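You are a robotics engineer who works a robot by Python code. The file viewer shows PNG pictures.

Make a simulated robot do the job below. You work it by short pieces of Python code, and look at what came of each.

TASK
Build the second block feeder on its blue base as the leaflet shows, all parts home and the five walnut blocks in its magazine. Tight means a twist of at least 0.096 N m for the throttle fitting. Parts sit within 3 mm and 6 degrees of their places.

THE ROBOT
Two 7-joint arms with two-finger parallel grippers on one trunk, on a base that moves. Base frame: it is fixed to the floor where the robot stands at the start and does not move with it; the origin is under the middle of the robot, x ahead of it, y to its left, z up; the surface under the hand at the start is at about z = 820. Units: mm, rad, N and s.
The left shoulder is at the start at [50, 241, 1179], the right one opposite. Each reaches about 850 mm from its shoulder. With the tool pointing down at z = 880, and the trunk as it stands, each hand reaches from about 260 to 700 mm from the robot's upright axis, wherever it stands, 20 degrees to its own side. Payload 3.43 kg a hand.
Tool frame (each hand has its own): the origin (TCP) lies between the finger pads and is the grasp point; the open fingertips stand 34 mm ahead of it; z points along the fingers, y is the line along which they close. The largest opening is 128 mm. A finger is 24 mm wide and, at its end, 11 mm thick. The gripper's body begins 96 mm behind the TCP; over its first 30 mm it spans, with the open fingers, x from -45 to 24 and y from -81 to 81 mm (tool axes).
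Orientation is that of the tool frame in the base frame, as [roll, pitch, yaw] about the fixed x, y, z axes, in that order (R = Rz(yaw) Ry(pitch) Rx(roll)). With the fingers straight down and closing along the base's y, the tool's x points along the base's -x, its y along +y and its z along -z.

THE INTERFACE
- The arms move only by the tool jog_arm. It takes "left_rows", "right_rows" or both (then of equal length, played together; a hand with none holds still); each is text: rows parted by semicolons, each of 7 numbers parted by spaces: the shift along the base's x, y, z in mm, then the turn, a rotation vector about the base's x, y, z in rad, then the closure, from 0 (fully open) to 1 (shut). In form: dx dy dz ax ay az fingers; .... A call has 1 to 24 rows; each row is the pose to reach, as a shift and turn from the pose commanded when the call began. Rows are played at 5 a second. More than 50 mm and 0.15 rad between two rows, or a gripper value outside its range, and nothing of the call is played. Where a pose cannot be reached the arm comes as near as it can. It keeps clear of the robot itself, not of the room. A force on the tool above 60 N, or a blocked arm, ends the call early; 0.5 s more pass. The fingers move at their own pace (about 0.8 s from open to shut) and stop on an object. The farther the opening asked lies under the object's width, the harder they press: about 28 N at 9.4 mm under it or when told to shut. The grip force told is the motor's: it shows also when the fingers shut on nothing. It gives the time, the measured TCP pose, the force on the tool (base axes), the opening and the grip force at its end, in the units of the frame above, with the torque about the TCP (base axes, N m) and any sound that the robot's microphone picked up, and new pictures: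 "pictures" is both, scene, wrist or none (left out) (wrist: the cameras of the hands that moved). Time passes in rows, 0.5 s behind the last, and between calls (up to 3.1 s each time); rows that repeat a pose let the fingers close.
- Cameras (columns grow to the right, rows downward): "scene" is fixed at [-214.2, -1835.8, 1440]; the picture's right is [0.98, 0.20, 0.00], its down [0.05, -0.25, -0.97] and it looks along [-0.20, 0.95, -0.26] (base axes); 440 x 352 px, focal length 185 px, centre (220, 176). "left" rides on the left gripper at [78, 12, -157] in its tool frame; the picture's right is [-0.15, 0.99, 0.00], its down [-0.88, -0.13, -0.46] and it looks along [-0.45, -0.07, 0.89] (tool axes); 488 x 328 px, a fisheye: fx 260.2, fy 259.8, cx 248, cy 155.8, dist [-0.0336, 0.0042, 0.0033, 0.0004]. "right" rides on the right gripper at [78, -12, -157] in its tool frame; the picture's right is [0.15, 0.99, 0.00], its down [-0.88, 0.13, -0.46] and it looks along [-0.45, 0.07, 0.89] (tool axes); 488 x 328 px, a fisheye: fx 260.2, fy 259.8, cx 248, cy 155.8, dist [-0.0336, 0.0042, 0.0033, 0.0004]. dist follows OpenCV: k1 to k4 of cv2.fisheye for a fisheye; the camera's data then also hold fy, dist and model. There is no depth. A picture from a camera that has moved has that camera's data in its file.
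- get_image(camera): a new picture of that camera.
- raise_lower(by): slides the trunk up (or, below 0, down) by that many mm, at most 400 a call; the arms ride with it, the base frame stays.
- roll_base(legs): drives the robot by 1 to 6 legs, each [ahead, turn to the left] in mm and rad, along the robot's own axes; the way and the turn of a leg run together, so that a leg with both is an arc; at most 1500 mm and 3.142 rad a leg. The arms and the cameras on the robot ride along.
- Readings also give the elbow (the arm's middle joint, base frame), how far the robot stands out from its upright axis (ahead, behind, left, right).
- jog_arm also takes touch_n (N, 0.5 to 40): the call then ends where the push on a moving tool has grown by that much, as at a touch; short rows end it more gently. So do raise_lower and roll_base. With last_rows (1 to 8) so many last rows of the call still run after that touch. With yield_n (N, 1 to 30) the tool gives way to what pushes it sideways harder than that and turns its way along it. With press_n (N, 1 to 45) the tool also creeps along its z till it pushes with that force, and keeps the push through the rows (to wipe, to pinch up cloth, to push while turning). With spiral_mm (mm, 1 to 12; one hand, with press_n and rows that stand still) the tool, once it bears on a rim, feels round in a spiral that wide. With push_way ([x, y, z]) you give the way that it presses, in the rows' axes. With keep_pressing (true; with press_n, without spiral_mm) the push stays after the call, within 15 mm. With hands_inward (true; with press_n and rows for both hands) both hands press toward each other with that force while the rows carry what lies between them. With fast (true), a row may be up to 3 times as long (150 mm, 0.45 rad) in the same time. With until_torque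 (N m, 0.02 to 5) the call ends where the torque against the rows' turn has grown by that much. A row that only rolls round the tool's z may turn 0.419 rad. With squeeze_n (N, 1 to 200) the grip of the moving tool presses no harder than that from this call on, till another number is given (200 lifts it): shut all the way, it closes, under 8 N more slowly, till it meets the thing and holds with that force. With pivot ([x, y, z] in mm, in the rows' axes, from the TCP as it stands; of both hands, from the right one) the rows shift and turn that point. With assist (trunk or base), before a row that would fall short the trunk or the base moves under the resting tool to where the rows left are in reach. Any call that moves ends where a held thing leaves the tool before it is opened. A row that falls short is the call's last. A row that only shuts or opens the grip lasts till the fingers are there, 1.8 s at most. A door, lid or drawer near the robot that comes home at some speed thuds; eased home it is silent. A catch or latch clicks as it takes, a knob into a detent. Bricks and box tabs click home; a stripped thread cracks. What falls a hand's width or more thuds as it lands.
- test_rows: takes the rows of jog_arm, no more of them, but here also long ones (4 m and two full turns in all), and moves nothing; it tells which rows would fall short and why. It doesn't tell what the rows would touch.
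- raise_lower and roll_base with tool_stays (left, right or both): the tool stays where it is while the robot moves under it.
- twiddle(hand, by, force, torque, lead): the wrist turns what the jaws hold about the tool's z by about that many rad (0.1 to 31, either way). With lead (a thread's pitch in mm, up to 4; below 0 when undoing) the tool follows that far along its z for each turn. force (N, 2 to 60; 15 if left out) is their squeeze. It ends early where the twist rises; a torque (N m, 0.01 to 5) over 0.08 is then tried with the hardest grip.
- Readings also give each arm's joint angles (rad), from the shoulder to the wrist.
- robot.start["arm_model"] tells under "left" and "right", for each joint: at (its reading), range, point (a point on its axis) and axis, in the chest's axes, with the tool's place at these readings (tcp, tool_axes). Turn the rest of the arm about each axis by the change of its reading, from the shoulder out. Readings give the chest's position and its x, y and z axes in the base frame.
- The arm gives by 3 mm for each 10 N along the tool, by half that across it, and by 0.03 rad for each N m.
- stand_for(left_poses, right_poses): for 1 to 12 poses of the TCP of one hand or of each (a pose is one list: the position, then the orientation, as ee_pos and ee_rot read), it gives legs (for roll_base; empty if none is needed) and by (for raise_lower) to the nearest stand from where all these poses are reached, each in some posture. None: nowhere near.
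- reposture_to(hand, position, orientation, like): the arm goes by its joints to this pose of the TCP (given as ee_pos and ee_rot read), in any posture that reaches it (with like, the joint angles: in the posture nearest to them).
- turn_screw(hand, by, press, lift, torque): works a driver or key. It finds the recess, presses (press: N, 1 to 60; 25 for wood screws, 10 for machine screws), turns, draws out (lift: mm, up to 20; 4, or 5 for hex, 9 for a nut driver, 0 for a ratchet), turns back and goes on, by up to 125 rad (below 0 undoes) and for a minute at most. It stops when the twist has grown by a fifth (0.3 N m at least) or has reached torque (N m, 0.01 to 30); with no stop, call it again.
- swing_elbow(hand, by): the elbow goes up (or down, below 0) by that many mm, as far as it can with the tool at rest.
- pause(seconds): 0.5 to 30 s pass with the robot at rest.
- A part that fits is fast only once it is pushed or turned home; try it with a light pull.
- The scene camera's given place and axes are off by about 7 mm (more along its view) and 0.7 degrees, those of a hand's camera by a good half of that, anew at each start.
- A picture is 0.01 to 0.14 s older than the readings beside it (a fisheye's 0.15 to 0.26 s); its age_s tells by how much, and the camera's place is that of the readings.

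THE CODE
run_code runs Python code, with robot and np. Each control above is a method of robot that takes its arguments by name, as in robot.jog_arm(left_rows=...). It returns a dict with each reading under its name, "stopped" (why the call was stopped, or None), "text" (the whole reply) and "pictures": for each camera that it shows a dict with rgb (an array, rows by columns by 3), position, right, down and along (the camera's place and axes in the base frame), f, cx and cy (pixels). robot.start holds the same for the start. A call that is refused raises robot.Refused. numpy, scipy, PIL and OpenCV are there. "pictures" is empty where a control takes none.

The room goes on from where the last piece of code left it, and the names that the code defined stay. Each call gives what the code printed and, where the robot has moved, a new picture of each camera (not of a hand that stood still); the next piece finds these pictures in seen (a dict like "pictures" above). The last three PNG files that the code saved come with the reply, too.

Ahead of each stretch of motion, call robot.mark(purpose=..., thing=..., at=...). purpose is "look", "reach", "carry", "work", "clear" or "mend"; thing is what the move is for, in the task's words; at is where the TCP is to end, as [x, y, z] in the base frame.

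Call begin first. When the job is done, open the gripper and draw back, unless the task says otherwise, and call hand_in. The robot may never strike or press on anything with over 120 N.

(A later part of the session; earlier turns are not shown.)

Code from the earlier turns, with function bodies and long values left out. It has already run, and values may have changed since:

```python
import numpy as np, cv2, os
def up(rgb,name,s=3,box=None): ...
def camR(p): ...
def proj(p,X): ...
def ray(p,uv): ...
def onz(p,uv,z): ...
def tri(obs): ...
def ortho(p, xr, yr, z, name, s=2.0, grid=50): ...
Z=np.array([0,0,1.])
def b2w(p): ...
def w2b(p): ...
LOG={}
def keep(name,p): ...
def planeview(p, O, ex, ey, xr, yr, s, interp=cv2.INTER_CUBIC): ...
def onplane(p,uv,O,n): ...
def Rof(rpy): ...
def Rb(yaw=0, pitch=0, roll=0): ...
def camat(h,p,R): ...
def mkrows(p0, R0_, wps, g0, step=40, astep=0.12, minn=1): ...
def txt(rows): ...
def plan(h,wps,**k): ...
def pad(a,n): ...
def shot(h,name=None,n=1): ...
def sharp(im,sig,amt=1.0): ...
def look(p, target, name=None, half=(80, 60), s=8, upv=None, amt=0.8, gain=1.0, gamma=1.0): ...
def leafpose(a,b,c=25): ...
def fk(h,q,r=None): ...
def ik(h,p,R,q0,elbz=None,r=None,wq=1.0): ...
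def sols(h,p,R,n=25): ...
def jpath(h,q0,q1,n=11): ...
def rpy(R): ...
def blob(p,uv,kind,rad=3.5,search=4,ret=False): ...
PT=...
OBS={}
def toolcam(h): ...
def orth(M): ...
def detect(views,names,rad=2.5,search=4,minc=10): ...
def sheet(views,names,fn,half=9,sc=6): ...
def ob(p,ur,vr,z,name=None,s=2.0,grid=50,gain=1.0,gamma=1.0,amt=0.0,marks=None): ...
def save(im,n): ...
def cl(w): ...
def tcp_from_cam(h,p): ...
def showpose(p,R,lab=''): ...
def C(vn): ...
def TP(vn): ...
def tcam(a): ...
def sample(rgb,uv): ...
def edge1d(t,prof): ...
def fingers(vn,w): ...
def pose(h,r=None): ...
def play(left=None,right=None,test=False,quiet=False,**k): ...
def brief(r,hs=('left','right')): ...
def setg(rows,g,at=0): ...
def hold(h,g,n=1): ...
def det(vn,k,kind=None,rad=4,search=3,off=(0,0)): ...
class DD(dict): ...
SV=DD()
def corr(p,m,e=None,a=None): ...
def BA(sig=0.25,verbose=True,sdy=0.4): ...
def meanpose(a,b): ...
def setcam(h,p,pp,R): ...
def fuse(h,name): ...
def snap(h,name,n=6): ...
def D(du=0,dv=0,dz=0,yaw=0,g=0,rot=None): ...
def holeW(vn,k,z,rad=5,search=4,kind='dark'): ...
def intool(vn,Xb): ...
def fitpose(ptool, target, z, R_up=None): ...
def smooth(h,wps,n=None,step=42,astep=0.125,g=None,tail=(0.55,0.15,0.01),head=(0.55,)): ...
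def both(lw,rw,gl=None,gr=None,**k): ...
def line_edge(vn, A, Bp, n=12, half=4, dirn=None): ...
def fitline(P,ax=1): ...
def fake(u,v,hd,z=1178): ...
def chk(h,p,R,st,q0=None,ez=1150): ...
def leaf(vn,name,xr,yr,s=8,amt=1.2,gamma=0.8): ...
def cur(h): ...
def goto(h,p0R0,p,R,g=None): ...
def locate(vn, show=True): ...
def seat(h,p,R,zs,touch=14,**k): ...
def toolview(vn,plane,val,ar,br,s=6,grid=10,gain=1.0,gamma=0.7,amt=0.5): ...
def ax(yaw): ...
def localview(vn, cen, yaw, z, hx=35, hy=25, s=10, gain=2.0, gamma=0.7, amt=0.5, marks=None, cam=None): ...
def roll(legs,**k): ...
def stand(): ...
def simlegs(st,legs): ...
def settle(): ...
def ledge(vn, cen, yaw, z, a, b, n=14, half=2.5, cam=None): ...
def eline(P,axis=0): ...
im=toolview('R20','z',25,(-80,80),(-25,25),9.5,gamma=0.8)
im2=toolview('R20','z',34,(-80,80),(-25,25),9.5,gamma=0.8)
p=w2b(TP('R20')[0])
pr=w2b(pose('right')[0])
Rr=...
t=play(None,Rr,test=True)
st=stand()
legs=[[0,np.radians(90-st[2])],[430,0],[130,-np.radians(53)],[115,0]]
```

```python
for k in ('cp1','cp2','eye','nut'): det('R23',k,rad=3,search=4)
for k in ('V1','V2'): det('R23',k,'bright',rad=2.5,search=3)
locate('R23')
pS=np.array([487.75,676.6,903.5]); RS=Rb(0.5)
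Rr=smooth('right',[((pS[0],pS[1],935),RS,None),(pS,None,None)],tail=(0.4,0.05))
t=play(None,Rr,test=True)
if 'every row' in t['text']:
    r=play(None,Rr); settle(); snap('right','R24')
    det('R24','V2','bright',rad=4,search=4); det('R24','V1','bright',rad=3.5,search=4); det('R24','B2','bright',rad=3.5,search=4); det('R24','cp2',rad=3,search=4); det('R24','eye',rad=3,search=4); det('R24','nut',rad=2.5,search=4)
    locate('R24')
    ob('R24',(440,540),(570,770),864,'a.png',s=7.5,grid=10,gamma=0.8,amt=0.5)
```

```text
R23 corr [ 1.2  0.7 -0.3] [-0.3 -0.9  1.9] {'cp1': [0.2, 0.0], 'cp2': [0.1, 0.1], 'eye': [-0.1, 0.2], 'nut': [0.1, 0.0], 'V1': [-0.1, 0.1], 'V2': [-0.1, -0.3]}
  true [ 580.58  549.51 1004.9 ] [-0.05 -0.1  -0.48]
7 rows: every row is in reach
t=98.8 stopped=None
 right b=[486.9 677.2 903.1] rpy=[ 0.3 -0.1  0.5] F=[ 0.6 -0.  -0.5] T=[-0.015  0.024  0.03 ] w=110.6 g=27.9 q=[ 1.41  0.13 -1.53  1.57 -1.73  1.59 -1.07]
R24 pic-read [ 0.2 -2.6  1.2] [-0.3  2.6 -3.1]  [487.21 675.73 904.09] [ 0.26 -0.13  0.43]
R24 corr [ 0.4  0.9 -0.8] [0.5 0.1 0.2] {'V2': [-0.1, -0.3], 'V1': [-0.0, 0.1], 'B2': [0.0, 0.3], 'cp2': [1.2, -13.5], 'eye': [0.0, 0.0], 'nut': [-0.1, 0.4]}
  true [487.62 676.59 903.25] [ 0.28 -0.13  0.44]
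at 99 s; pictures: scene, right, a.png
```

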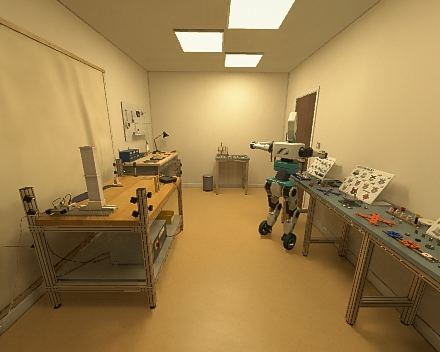

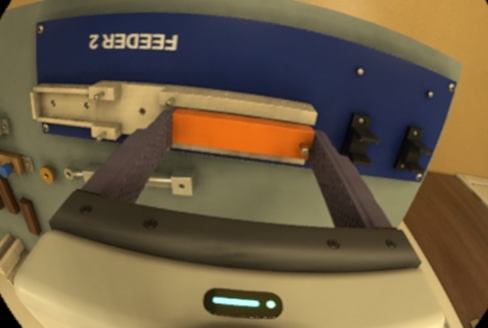

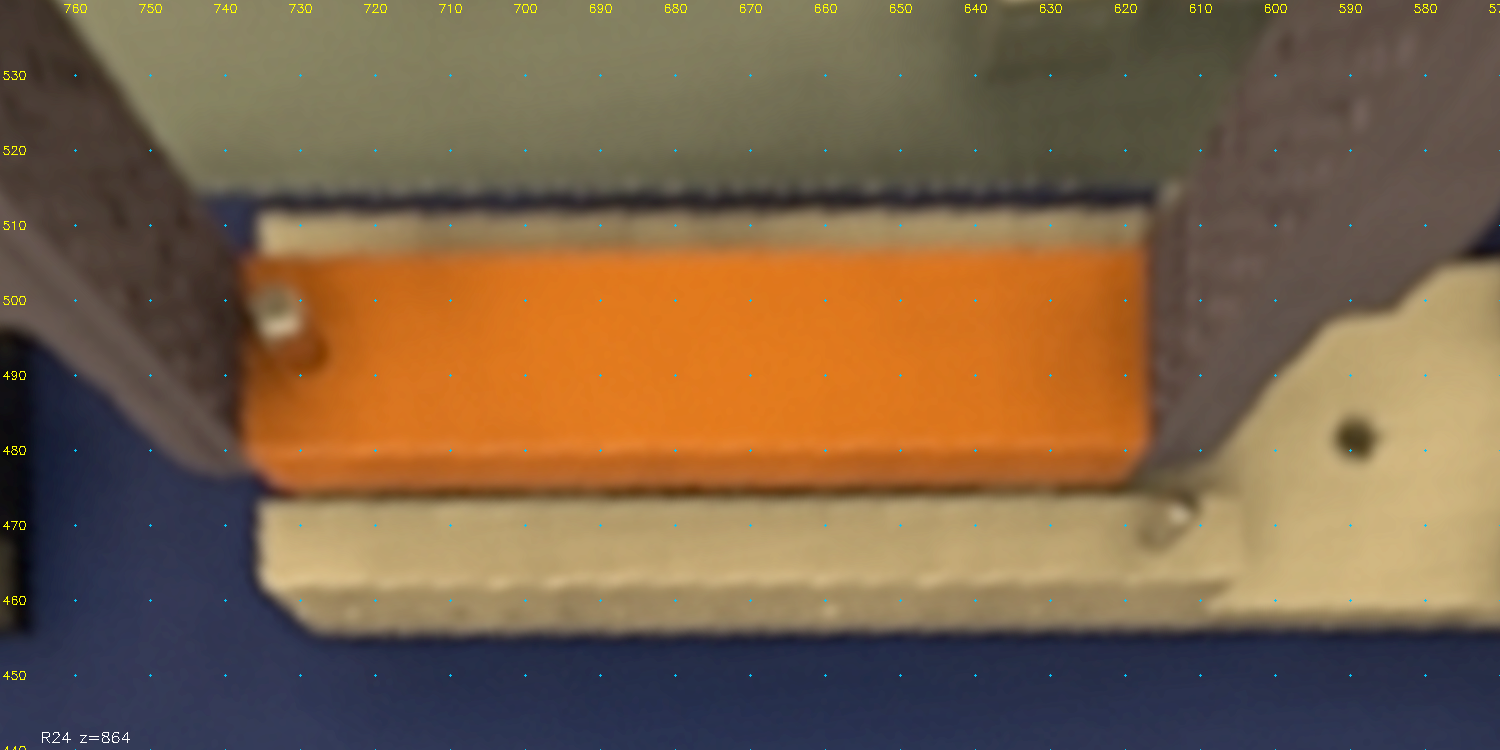

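```python
OBS.pop(('R24','cp2'),None)
r=seat('right',(487.65,676.6),Rb(0.47),[901,898,894,889,885,881,878],touch=5)
```

```text
t=100.6 stopped=stopped in row 4 (right hand): the force on the tool changed by as much as was asked; the commanded pose now lies on the row's line, as far along as the tool got
 right b=[485.6 676.4 900.4] rpy=[-0.   0.3  0.5] F=[0.  0.1 0.6] T=[0.057 0.029 0.01 ] w=110.6 g=28.2 q=[ 1.41  0.12 -1.54  1.56 -1.74  1.59 -1.07]
  > stopped in row 4 (right hand): the force on the tool changed by as much as was asked; the commanded pose now lies on the row's line, as far along as the tool got
at 101 s; pictures: scene, right
```

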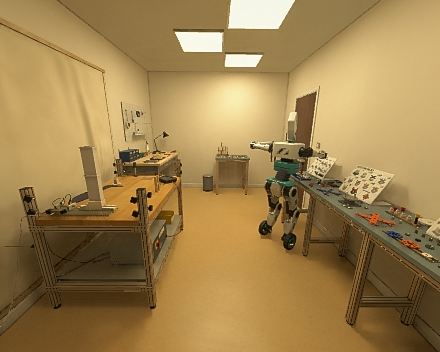

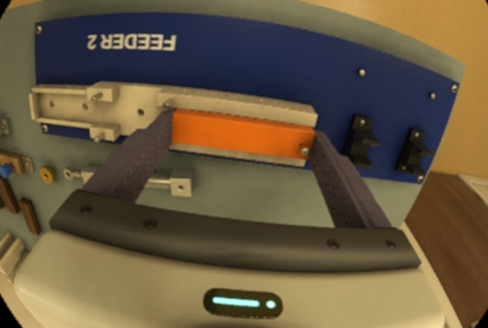

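```python
settle(); snap('right','R25')
def loc_base(vn,pins=(),darks=()):
    for k,rad in pins: det(vn,k,'bright',rad=rad,search=4)
    for k,rad in darks: det(vn,k,'dark',rad=rad,search=3)
    locate(vn)
loc_base('R25',[('V2',4),('V1',3.5),('B2',3.5)],[('eye',3),('nut',2.5)])
a=ob('R25',(455,520),(600,750),864,None,s=10,grid=10,gamma=0.8,amt=0.5); b=ob('R24',(455,520),(600,750),864,None,s=10,grid=10,gamma=0.8,amt=0.5)
save(np.vstack([a,b]),'a.png')
for vn in ('R24','R25'):
    for lab,u0,z in (('far wall outer',512.3,864),('near wall foot',462.5,836),('slide far top',506,864)):
        k,s,n=fitline(line_edge(vn,(u0,630,z),(u0-0.8,720,z),half=2.5)); print(vn,lab,np.polyval(k,676.6).round(2),np.degrees(k[0]).round(2),s.round(2))
```

```text
R25 pic-read [ 1.3 -0.1 -0.6] [-2.4  1.3 -0.1]  [486.29 676.36 900.12] [-0.1   0.31  0.52]
R25 corr [0.8 0.5 0.2] [ 0.3 -0.1  0.7] {'V2': [-0.0, -0.2], 'V1': [0.0, -0.1], 'B2': [-0.0, 0.6], 'eye': [0.2, -0.2], 'nut': [-0.0, 0.3]}
  true [487.07 676.84 900.31] [-0.08  0.31  0.56]
R24 far wall outer 511.51 -0.47 0.06
R24 near wall foot 462.51 -0.4 0.03
R24 slide far top 506.06 -0.53 0.05
R25 far wall outer 511.59 -0.32 0.06
R25 near wall foot 462.58 -0.39 0.04
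R25 slide far top 505.04 -0.6 0.02
at 101 s; pictures: scene, a.png
```

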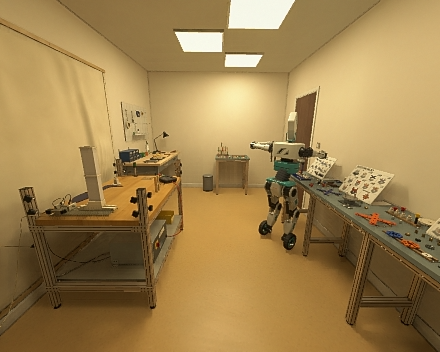

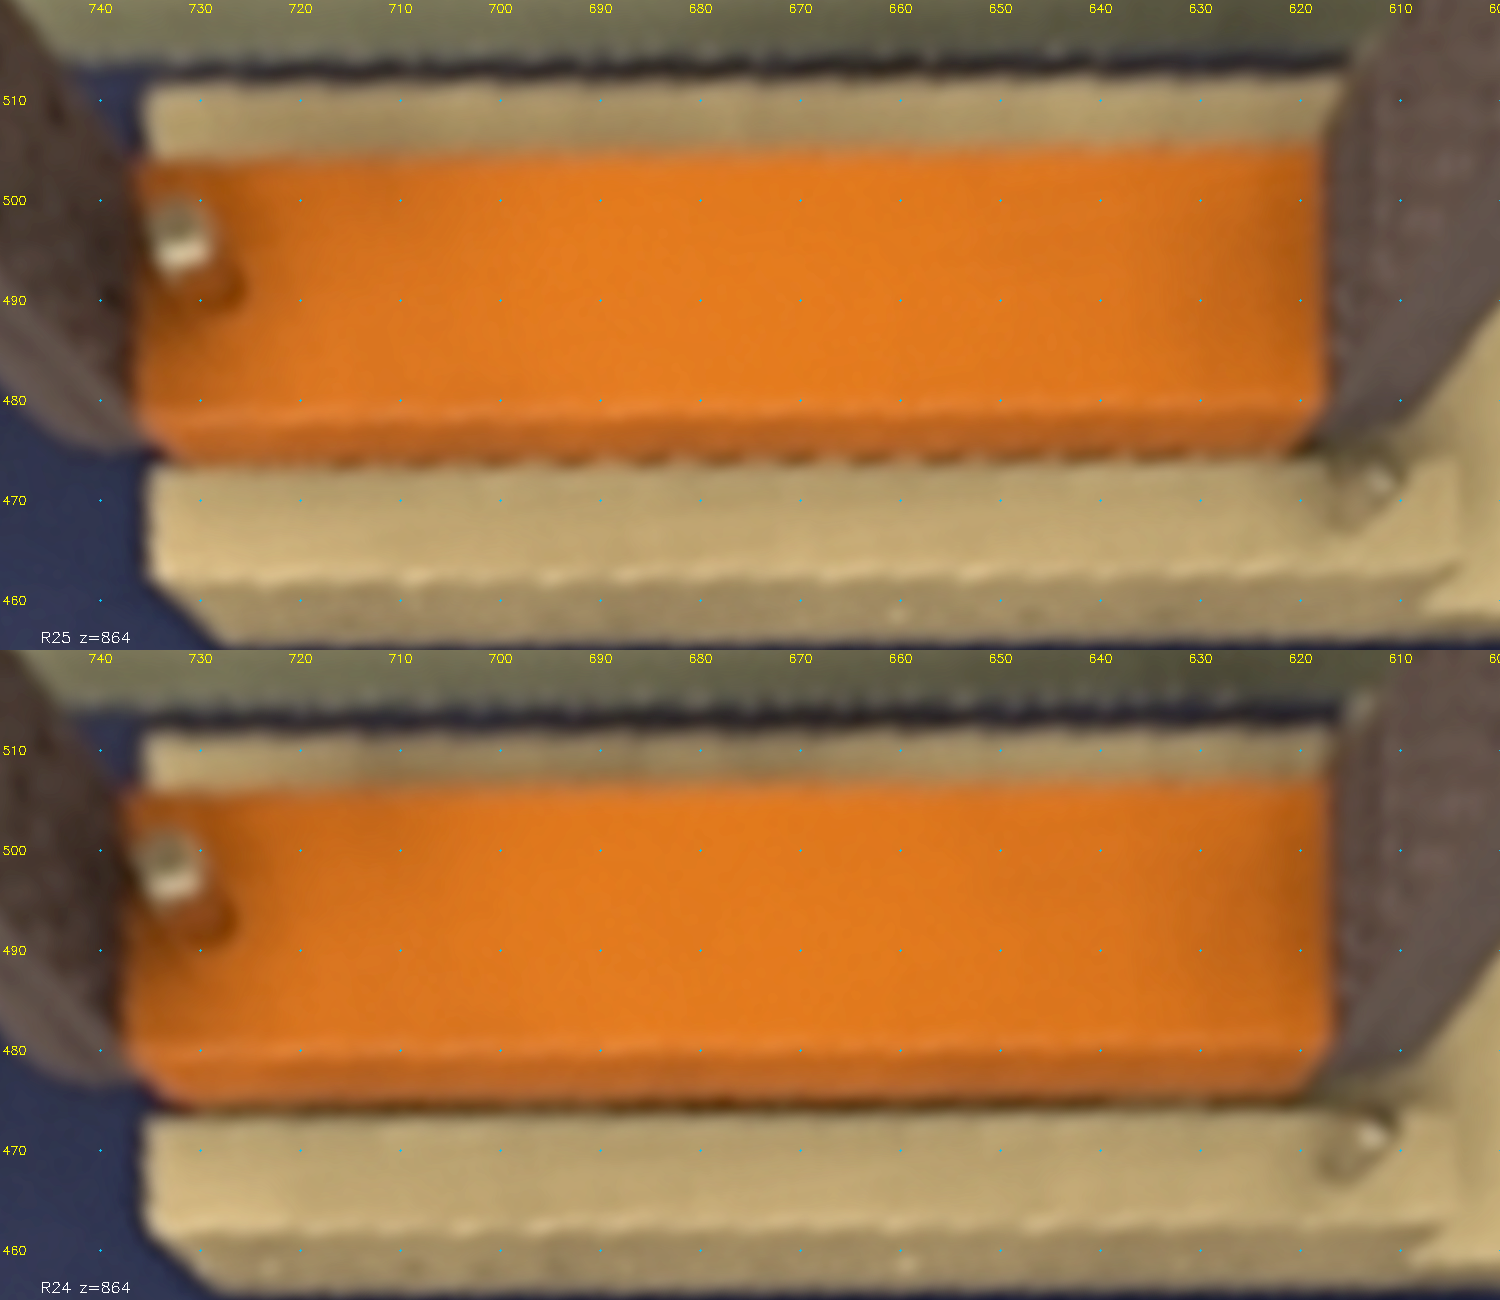

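```python
g=1
robot.mark(purpose='carry',thing='orange slide',at=b2w((487.7,676.6,882)).round().tolist())
rows=np.array([D(0.8,0,0.3,-0.2,g)]+[D(0.8,0,-z,-0.2,g) for z in (2,5,9,13,17,21,24)])
r=play(None,rows,touch_n=6)
```

```text
t=103.3 stopped=stopped in row 8 (right hand): the force on the tool changed by as much as was asked; the commanded pose now lies on the row's line, as far along as the tool got
 right b=[486.7 677.6 884. ] rpy=[-0.   0.2  0.5] F=[-0.   0.3  0.5] T=[ 0.059  0.039 -0.03 ] w=110.6 g=28.1 q=[ 1.38  0.12 -1.56  1.55 -1.76  1.56 -1.08]
  > stopped in row 8 (right hand): the force on the tool changed by as much as was asked; the commanded pose now lies on the row's line, as far along as the tool got
at 103 s; pictures: scene, right
```

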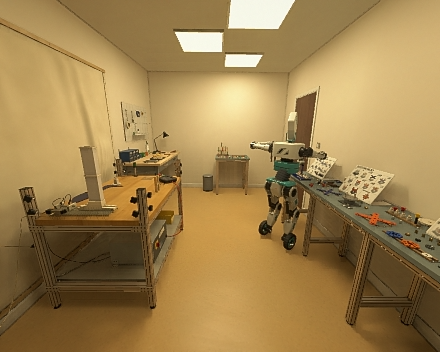

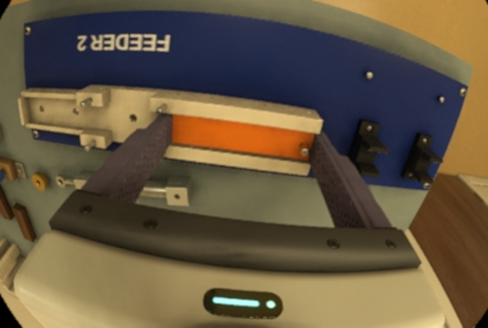

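```python
settle(); snap('right','R26')
loc_base('R26',[('V2',4),('V1',3.5),('B2',3.5),('A2',3)],[('eye',3),('nut',2.5),('cp1',3)])
p,R=TP('R26'); print('slide bottom z',p[2]-36.9,'pin',w2b(p+R@[0.3,47.5,25]).round(1))
save(ob('R26',(455,520),(560,750),858,None,s=8,grid=10,gamma=0.8,amt=0.5),'a.png')
for vn in ('R23','R24','R25','R26','L16'):
    c=C(vn); uv=blob(LOG[vn],proj(c,b2w([488.4,580.7,846]))[0],'dark',rad=4,search=3); print(vn,None if uv is None else [w2b(onz(c,uv,z)[0]).round(1) for z in (845,847)])
```

```text
R26 pic-read [-0.2 -0.4 -0.7] [0.4 1.5 1.6]  [486.63 677.42 883.65] [-0.02  0.19  0.51]
R26 corr [ 1.1 -0.2 -0.1] [ 0.1  0.  -0.1] {'V2': [0.0, -0.1], 'V1': [0.0, -0.1], 'B2': [-0.3, 0.4], 'A2': [0.1, 0.2], 'eye': [0.1, -0.1], 'nut': [-0.1, 0.3], 'cp1': [0.1, -0.4]}
  true [487.71 677.2  883.54] [-0.02  0.18  0.5 ]
slide bottom z 846.6433255642187 pin [487.1 724.7 858.5]
R23 [array([488.7, 581. , 845. ]), array([488.8, 580.7, 847. ])]
R24 [array([488.4, 581.8, 845. ]), array([487.6, 582.6, 847. ])]
R25 [array([488.9, 581.3, 845. ]), array([488.1, 582.1, 847. ])]
R26 [array([488.6, 581.6, 845. ]), array([487.8, 582.4, 847. ])]
L16 [array([488.6, 581.6, 845. ]), array([488.3, 584.4, 847. ])]
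at 104 s; pictures: scene, a.png
```

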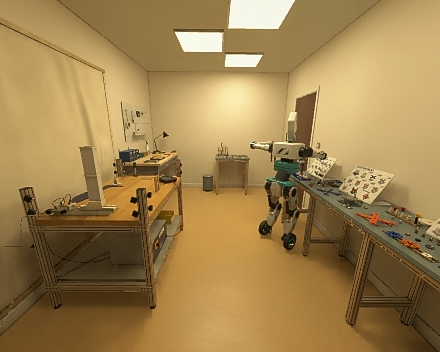

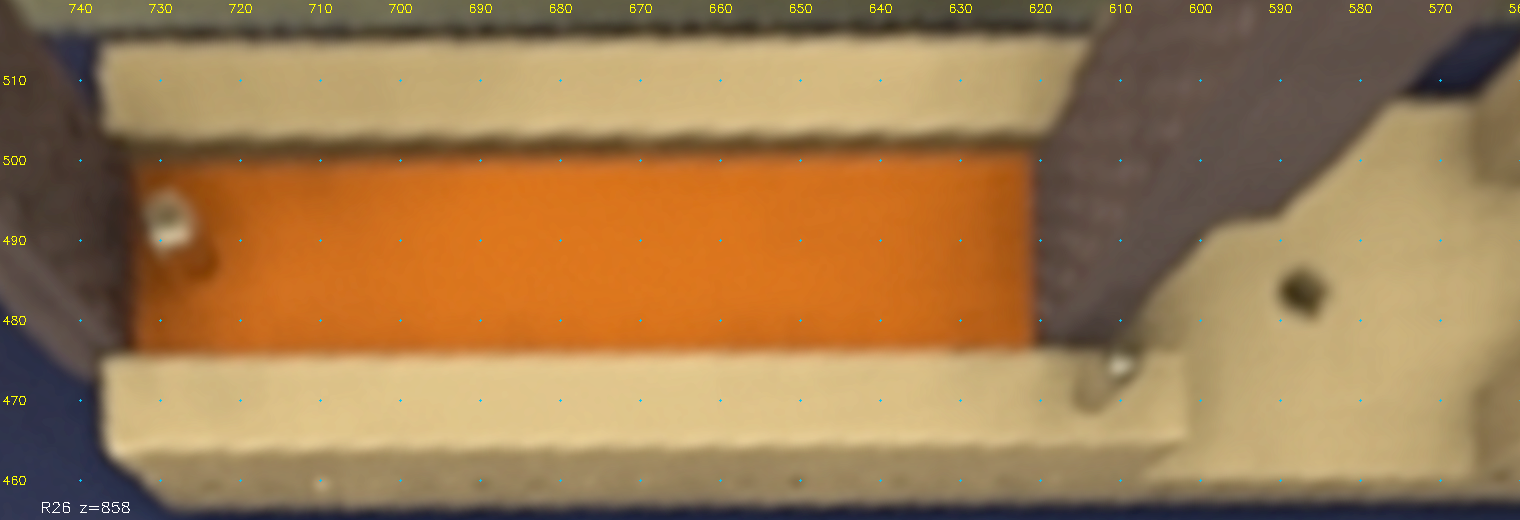

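```python
robot.mark(purpose='clear',thing='orange slide',at=b2w((540,520,1000)).round().tolist())
r=play(None,hold('right',cl(118),1))
pr=w2b(pose('right')[0])
Rr=smooth('right',[((pr[0],pr[1],935),None,None),((545,500,1005),Rb(0),None)],tail=(0.4,),head=(0.3,0.6))
r=play(None,Rr)
snap('right','R27',3)
st=stand(); print(st)
for p_,R_,q_ in (((575,555,857),Rb(96.7),None),((487,816,890),Rb(90.5),None),((595,195,880),Rb(0),None),((595,335,880),Rb(0),None),((537,286,860),Rb(90),None),((419,820,876),Rb(90),None),((487,884,915),Rb(0),None),((419,848,915),Rb(0),None)):
    chk('left',p_,R_,(173,398,-17))
```

```text
t=104.5 stopped=None
 right b=[486.8 677.2 883.8] rpy=[-0.   0.2  0.5] F=[ 0.9 -0.6 -0.1] T=[0.004 0.02  0.02 ] w=117.8 g=0.1 q=[ 1.38  0.12 -1.56  1.55 -1.76  1.56 -1.07]
t=106.6 stopped=None
 right b=[ 546.1  500.6 1005.9] rpy=[-0. -0.  0.] F=[0.1 0.7 0.1] T=[0.038 0.033 0.   ] w=117.8 g=0.1 q=[ 1.53  0.71 -1.33  2.14 -1.48  1.77 -1.07]
R27 pic-read [ 0.6 -2.5  0.3] [-3.   0.9  1. ]  [ 546.42  499.33 1006.04] [-0.12 -0.02  0.03]
[173.8 398.5  36.9]
left (173, 398, -17) (575, 555, 857) [ 1.38  1.18 -1.68  2.24 -1.81  1.4  -0.07] err 0.0 0.000 elb [ 502.  841. 1150.]
left (173, 398, -17) (487, 816, 890) [ 1.7   2.23 -1.84  2.3  -1.74  1.5  -1.18] err 0.0 0.000 elb [ 203.  910. 1150.]
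left (173, 398, -17) (595, 195, 880) [ 1.49 -0.04 -1.66  1.23 -1.62  1.46 -1.57] err 0.0 0.000 elb [ 576.  493. 1150.]
left (173, 398, -17) (595, 335, 880) [ 1.48  0.42 -1.66  1.77 -1.68  1.46 -1.49] err 0.0 0.000 elb [ 600.  634. 1150.]
left (173, 398, -17) (537, 286, 860) [ 1.49  0.23 -1.75  1.77 -1.69  1.4   0.28] err 0.0 0.000 elb [ 598.  575. 1150.]
left (173, 398, -17) (419, 820, 876) [ 1.66  2.5  -1.88  2.43 -1.81  1.46 -1.32] err 0.0 0.000 elb [ 126.  875. 1150.]
left (173, 398, -17) (487, 884, 915) [ 1.69  2.28 -1.71  2.12 -1.66  1.57 -3.  ] err 0.1 0.001 elb [ 187.  906. 1153.]
left (173, 398, -17) (419, 848, 915) [ 1.68  2.52 -1.7   2.37 -1.68  1.58 -3.  ] err 0.0 0.000 elb [ 119.  871. 1150.]
at 107 s; pictures: scene, right
```

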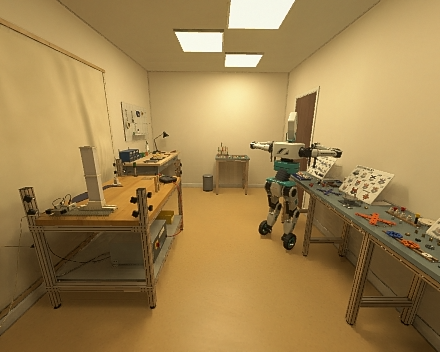

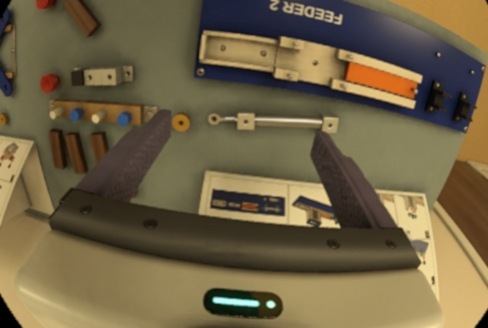

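```python
robot.mark(purpose='reach',thing='cylinder',at=b2w((576,555,857)).round().tolist())
r=roll([[-10,-np.radians(50)]])
settle(); snap('right','R28',6); snap('left','L28',4)
cdir=(PT['cp1']-PT['cp2']); cyaw=np.degrees(np.arctan2(cdir[1],cdir[0])); cmid=(PT['cp1']+PT['cp2'])/2; gc=cmid-9*ax(cyaw); print(cyaw,cmid,gc)
L,Rr=both([((gc[0],gc[1],915),Rb(cyaw),None)],[((440,-60,1010),Rb(0,0),None)],gl=cl(40),gr=cl(60),astep=0.14,tail=(0.4,0.05))
t=play(L,Rr,test=True)
if 'every row' in t['text']:
    r=play(L,Rr); settle(); snap('left','L29')
    loc_base('L29',[],[('cp1',4),('cp2',4.5),('eye',5)])
    save(localview('L29',gc,cyaw,835,115,25,6,gain=1,gamma=0.8),'a.png')
```

```text
t=109.2 stopped=None
 left b=[ 530.5  710.7 1000.8] rpy=[  0.1   0.1 -12.3] F=[-0.3  1.2  1.8] T=[-0.023  0.035  0.01 ] w=44.4 g=0.1 q=[ 1.26  1.68 -1.08  2.31 -1.42  1.68 -2.48]
 right b=[ 481.4  181.9 1006.1] rpy=[ -0.3  -0.1 -50.1] F=[-0.4  0.3 -0.9] T=[-0.037  0.018 -0.02 ] w=117.8 g=0.1 q=[ 1.53  0.71 -1.33  2.14 -1.48  1.77 -1.05]
stand [168.7 402.9 -12.8]
R28 pic-read [-0.6 -1.9 -0.9] [-0.5  4.1  2.1]  [ 481.68  179.6  1005.87] [ -0.3   -0.06 -50.14]
L28 pic-read [ 0.6  0.8 -0.5] [-1.9  3.6 -0.1]  [ 533.    709.51 1000.26] [  0.02   0.03 -12.33]
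96.69400127356172 [574.87938859 564.86460487 840.21680575] [575.92848937 555.92595914 840.21680575]
16 rows: every row is in reach
t=113.3 stopped=None
 left b=[573.5 556.3 915.9] rpy=[-0.3  0.2 96.7] F=[ 0.2 -0.6  0. ] T=[-0.006 -0.029 -0.01 ] w=39.4 g=0.0 q=[ 1.1   1.05 -1.18  2.2  -1.77  1.69 -0.14]
 right b=[ 439.2  -58.7 1008.9] rpy=[ 0.  -0.1  0.3] F=[ 0.1  0.9 -0.6] T=[-0.006  0.022 -0.01 ] w=60.1 g=0.1 q=[ 1.41  1.4  -1.2   2.04 -1.5   1.77 -2.73]
L29 pic-read [ 2.  -1.4 -1.4] [-3.6  0.7  0.2]  [574.58 555.64 915.2 ] [-0.29  0.13 96.61]
L29 corr [-0.4  0.6  0.2] [0.2 0.1 0.4] {'cp1': [0.1, 0.1], 'cp2': [0.0, -0.1], 'eye': [-0.1, 0.1]}
  true [574.21 556.23 915.44] [-0.29  0.14 96.63]
at 114 s; pictures: scene, right, left, a.png
```

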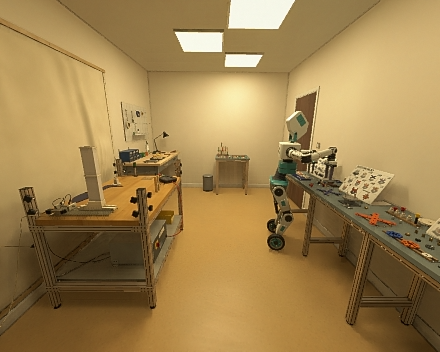

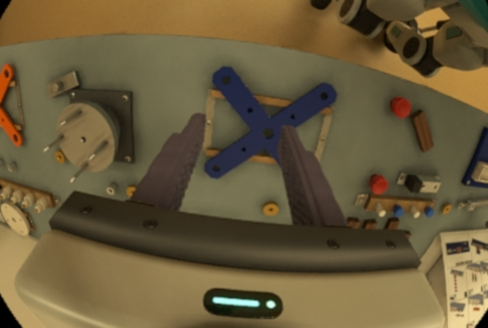

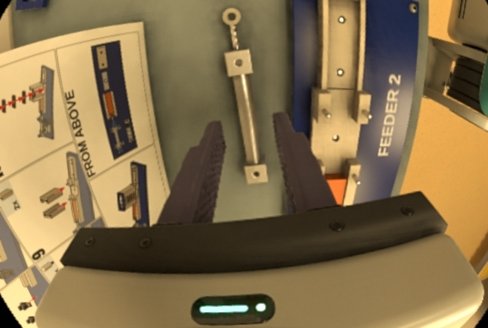

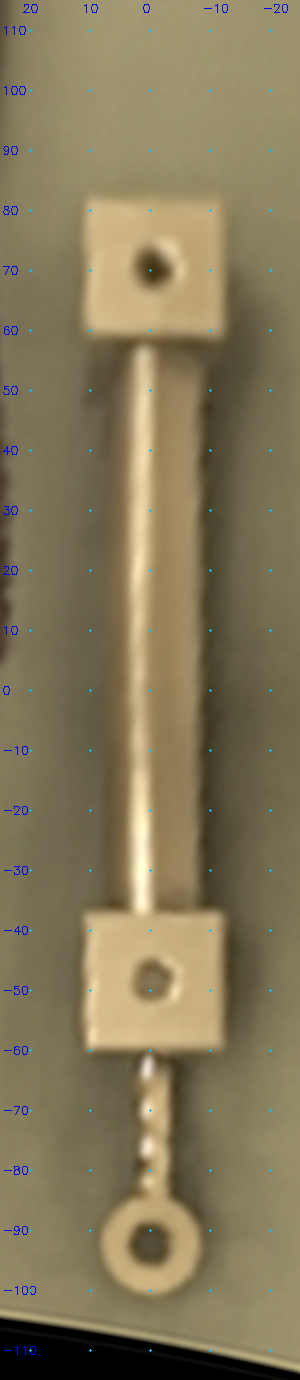

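```python
r=play(smooth('left',[((gc[0],gc[1],857.5),Rb(cyaw),None)],step=25,tail=(0.4,0.05)))
r=play(hold('left',1,2))
settle(); snap('left','L30')
p=w2b(TP('L30')[0])
save(np.hstack([localview('L30',p,cyaw,842,105,20,7,gain=1,gamma=0.8),localview('L29',gc,cyaw,842,105,20,7,gain=1,gamma=0.8)]),'a.png')
for vn,cen in (('L30',p),('L29',gc)):
    for lab,x in (('cap2 outer',-60),('cap2 inner',-38),('cap1 inner',56),('cap1 outer',78)):
        P=np.vstack([ledge(vn,cen,cyaw,842,(x,y0),(x,y1),3,3) for y0,y1 in ((-9.5,-8.5),(8.5,9.5))]); print(vn,lab,P[:,0].round(2))
```

```text
t=115.0 stopped=None
 left b=[575.9 556.2 857.2] rpy=[ 0.4 -0.2 96.7] F=[-0.2 -0.2 -0.2] T=[-0.002 -0.01   0.02 ] w=39.4 g=0.1 q=[ 0.99  1.03 -1.25  2.13 -1.9   1.57 -0.18]
t=116.2 stopped=None
 left b=[575.9 556.2 857.1] rpy=[ 0.4 -0.2 96.7] F=[-1.  -0.2  0.2] T=[-0.026 -0.025 -0.02 ] w=15.3 g=27.8 q=[ 0.99  1.03 -1.25  2.13 -1.9   1.57 -0.18]
L30 pic-read [ 2.8 -0.3 -0.9] [-1.   1.5  1.1]  [577.28 555.96 856.66] [ 0.48 -0.25 96.64]
L30 cap2 outer [-59.5  -59.48 -59.46 -59.46 -59.46 -59.44]
L30 cap2 inner [-37.68 -37.66 -37.67 -37.83 -37.85 -37.86]
L30 cap1 inner [55.45 55.47 55.49 54.37 54.31 54.19]
L30 cap1 outer [75.69 75.7  75.72 75.8  75.82 75.84]
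L29 cap2 outer [-60.15 -60.15 -60.16 -60.15 -60.17 -60.17]
L29 cap2 inner [-38.13 -38.15 -38.18 -38.34 -38.35 -38.34]
L29 cap1 inner [55.03 55.04 55.05 55.48 55.52 55.57]
L29 cap1 outer [77.02 76.99 76.97 77.11 77.16 77.18]
at 117 s; pictures: scene, left, a.png
```

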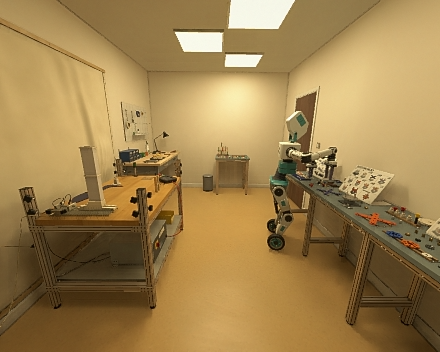

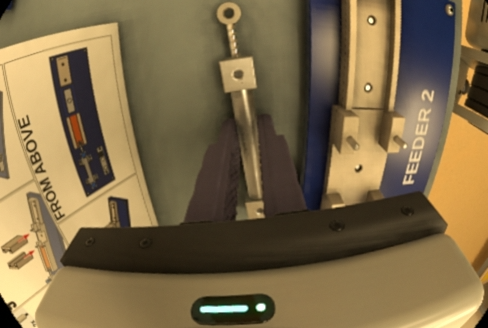

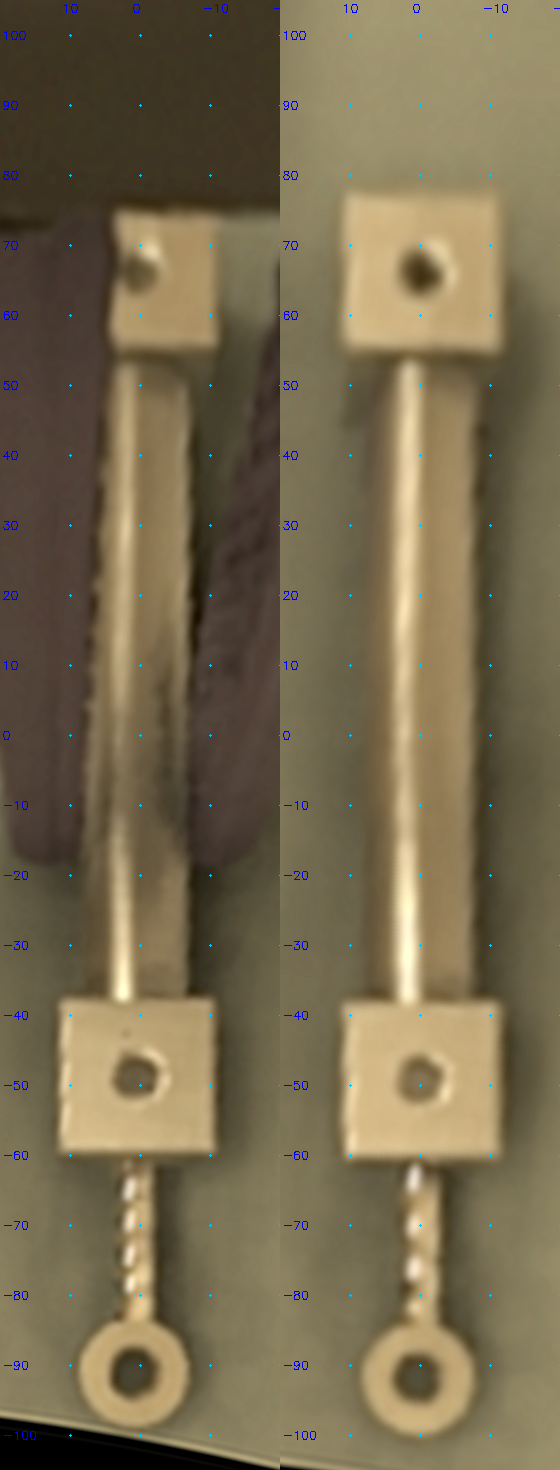

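```python
pl=w2b(pose('left')[0]); pC=np.array([486.85,816.85,910.5]); RC=Rb(90.4)
robot.mark(purpose='carry',thing='cylinder',at=b2w((pC[0],pC[1],890)).round().tolist())
L=smooth('left',[((pl[0],pl[1],928),None,None),((pC[0],pC[1],928),RC,None),(pC,None,None)],tail=(0.4,0.05))
t=play(L,test=True)
if 'every row' in t['text']:
    r=play(L); settle(); snap('left','L31')
    loc_base('L31',[('V2',4),('B2',4),('V1',3),('B1',4)])
    ob('L31',(440,535),(700,900),869,'a.png',s=7.5,grid=10,gain=1.4,gamma=0.6,amt=0.5)
```

```text
11 rows: every row is in reach
t=119.2 stopped=None
 left b=[485.1 817.2 910.9] rpy=[-0.   0.5 90.6] F=[-0.2  0.1  0.1] T=[ 0.002  0.01  -0.02 ] w=15.3 g=27.9 q=[ 1.    2.05 -1.37  2.27 -1.58  1.17 -1.09]
L31 pic-read [ 2.1  0.1 -0.6] [-3.  -1.7 -0.6]  [486.3  817.11 910.81] [-0.08  0.37 90.63]
L31 corr [ 0.1 -0.3  0.5] [-0.3 -0.2  0.7] {'V2': [0.3, -0.0], 'B2': [0.0, -0.1], 'V1': [0.1, -0.3], 'B1': [-12.5, 11.3]}
  true [486.44 816.83 911.31] [-0.09  0.36 90.67]
at 120 s; pictures: scene, left, a.png
```

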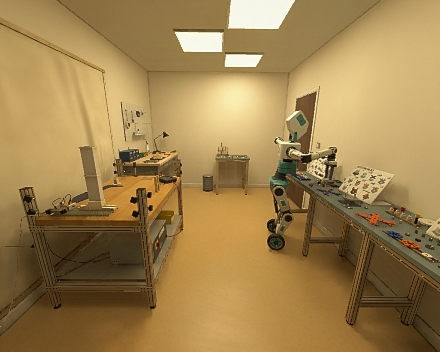

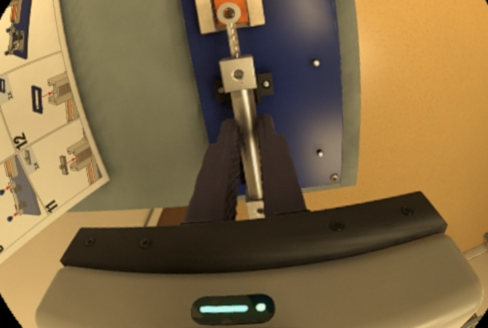

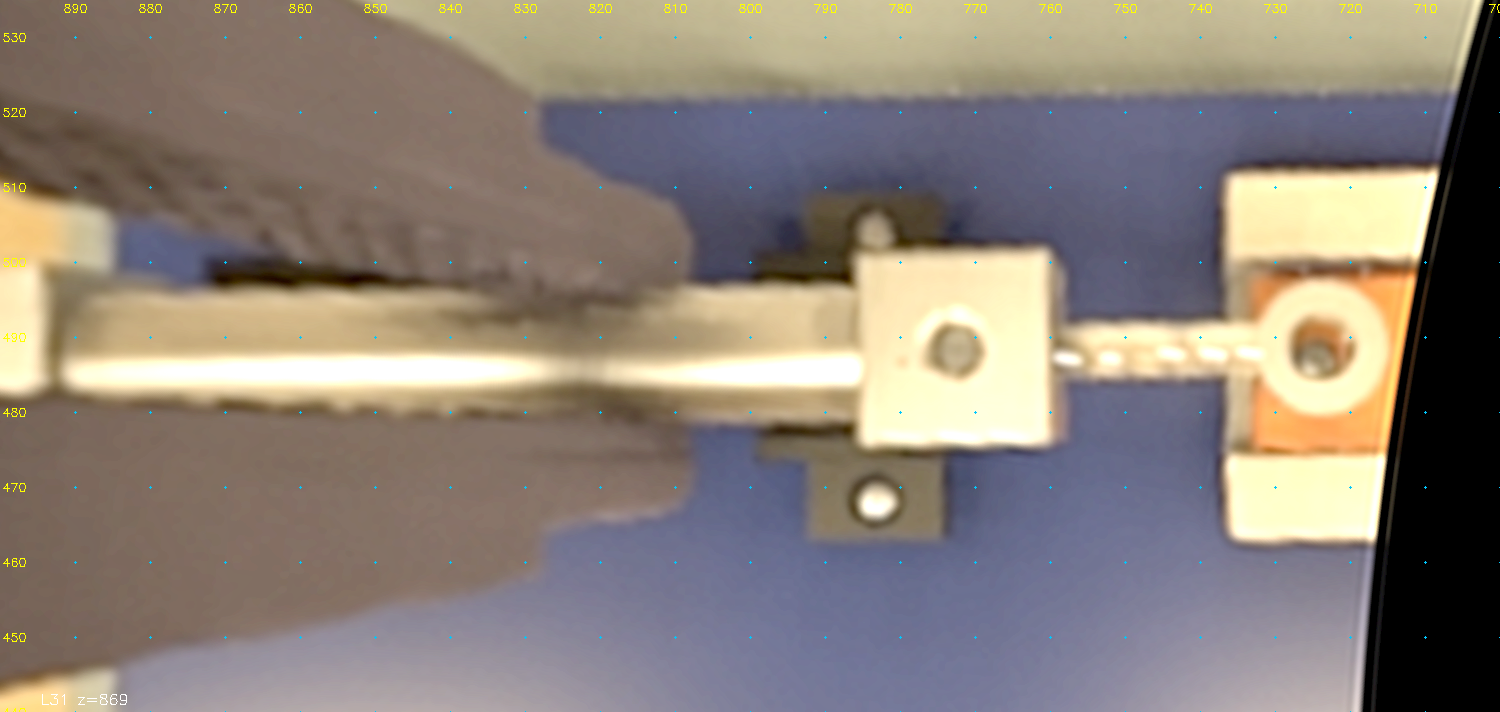

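```python
OBS.pop(('L31','B1'),None)
robot.mark(purpose='work',thing='cylinder',at=b2w((pC[0],pC[1],890)).round().tolist())
r=seat('left',(486.6,816.9),Rb(90.55),[909,906,902,898,894,890,886,883],touch=12)
```

```text
t=122.0 stopped=stopped in row 8 (left hand): the force on the tool changed by as much as was asked; the commanded pose now lies on the row's line, as far along as the tool got
 left b=[485.7 816.2 889. ] rpy=[-0.3  0.2 90.4] F=[-0.4 -3.5 -2.1] T=[ 0.182 -0.007  0.01 ] w=15.3 g=28.0 q=[ 0.97  2.02 -1.42  2.25 -1.63  1.1  -1.08]
  > heard: snap
  > stopped in row 8 (left hand): the force on the tool changed by as much as was asked; the commanded pose now lies on the row's line, as far along as the tool got
at 122 s; pictures: scene, left
```

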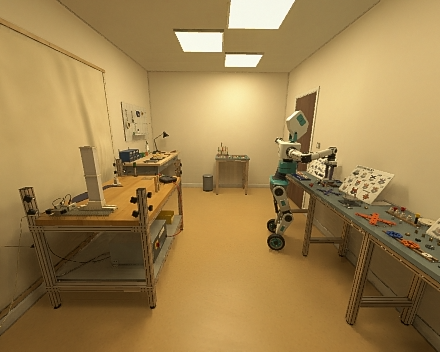

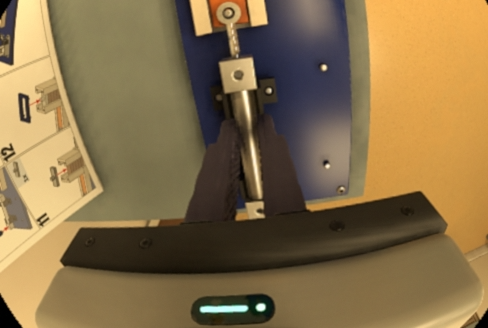

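```python
settle(); snap('left','L32')
loc_base('L32',[('V2',4),('B2',4),('V1',3)])
save(ob('L32',(455,520),(705,900),874.3,None,s=7.5,grid=10,gain=1.1,gamma=0.8,amt=0.5),'c.png')
for v in ('R14','R15','R28','R7','R8'): SV[v]=np.array([1.,1,1,.002,.002,.002])
save(np.vstack([ob(v,(575,625),(170,365),860,s=7.5,grid=10,gamma=0.8,amt=0.5) for v in ('R8','R2','R15')]),'a.png')
save(np.vstack([np.hstack([look(C(v),(597,vv,848),None,(28,28),9,upv=Z,gamma=0.7,amt=0.6) for v in ('R14','L14','R28')]) for vv in (243,196)]),'b.png')
```

```text
L32 pic-read [ 2.6  0.1 -0.3] [-1.5  1.9 -0.2]  [486.98 816.22 888.83] [-0.27  0.13 90.35]
L32 corr [-0.  -0.2 -0.3] [-0.3 -0.1 -0.1] {'V2': [0.3, 0.1], 'B2': [-0.2, 0.1], 'V1': [-0.1, -0.3]}
  true [486.95 816.03 888.53] [-0.27  0.11 90.35]
at 123 s; pictures: scene, c.png, a.png, b.png
```

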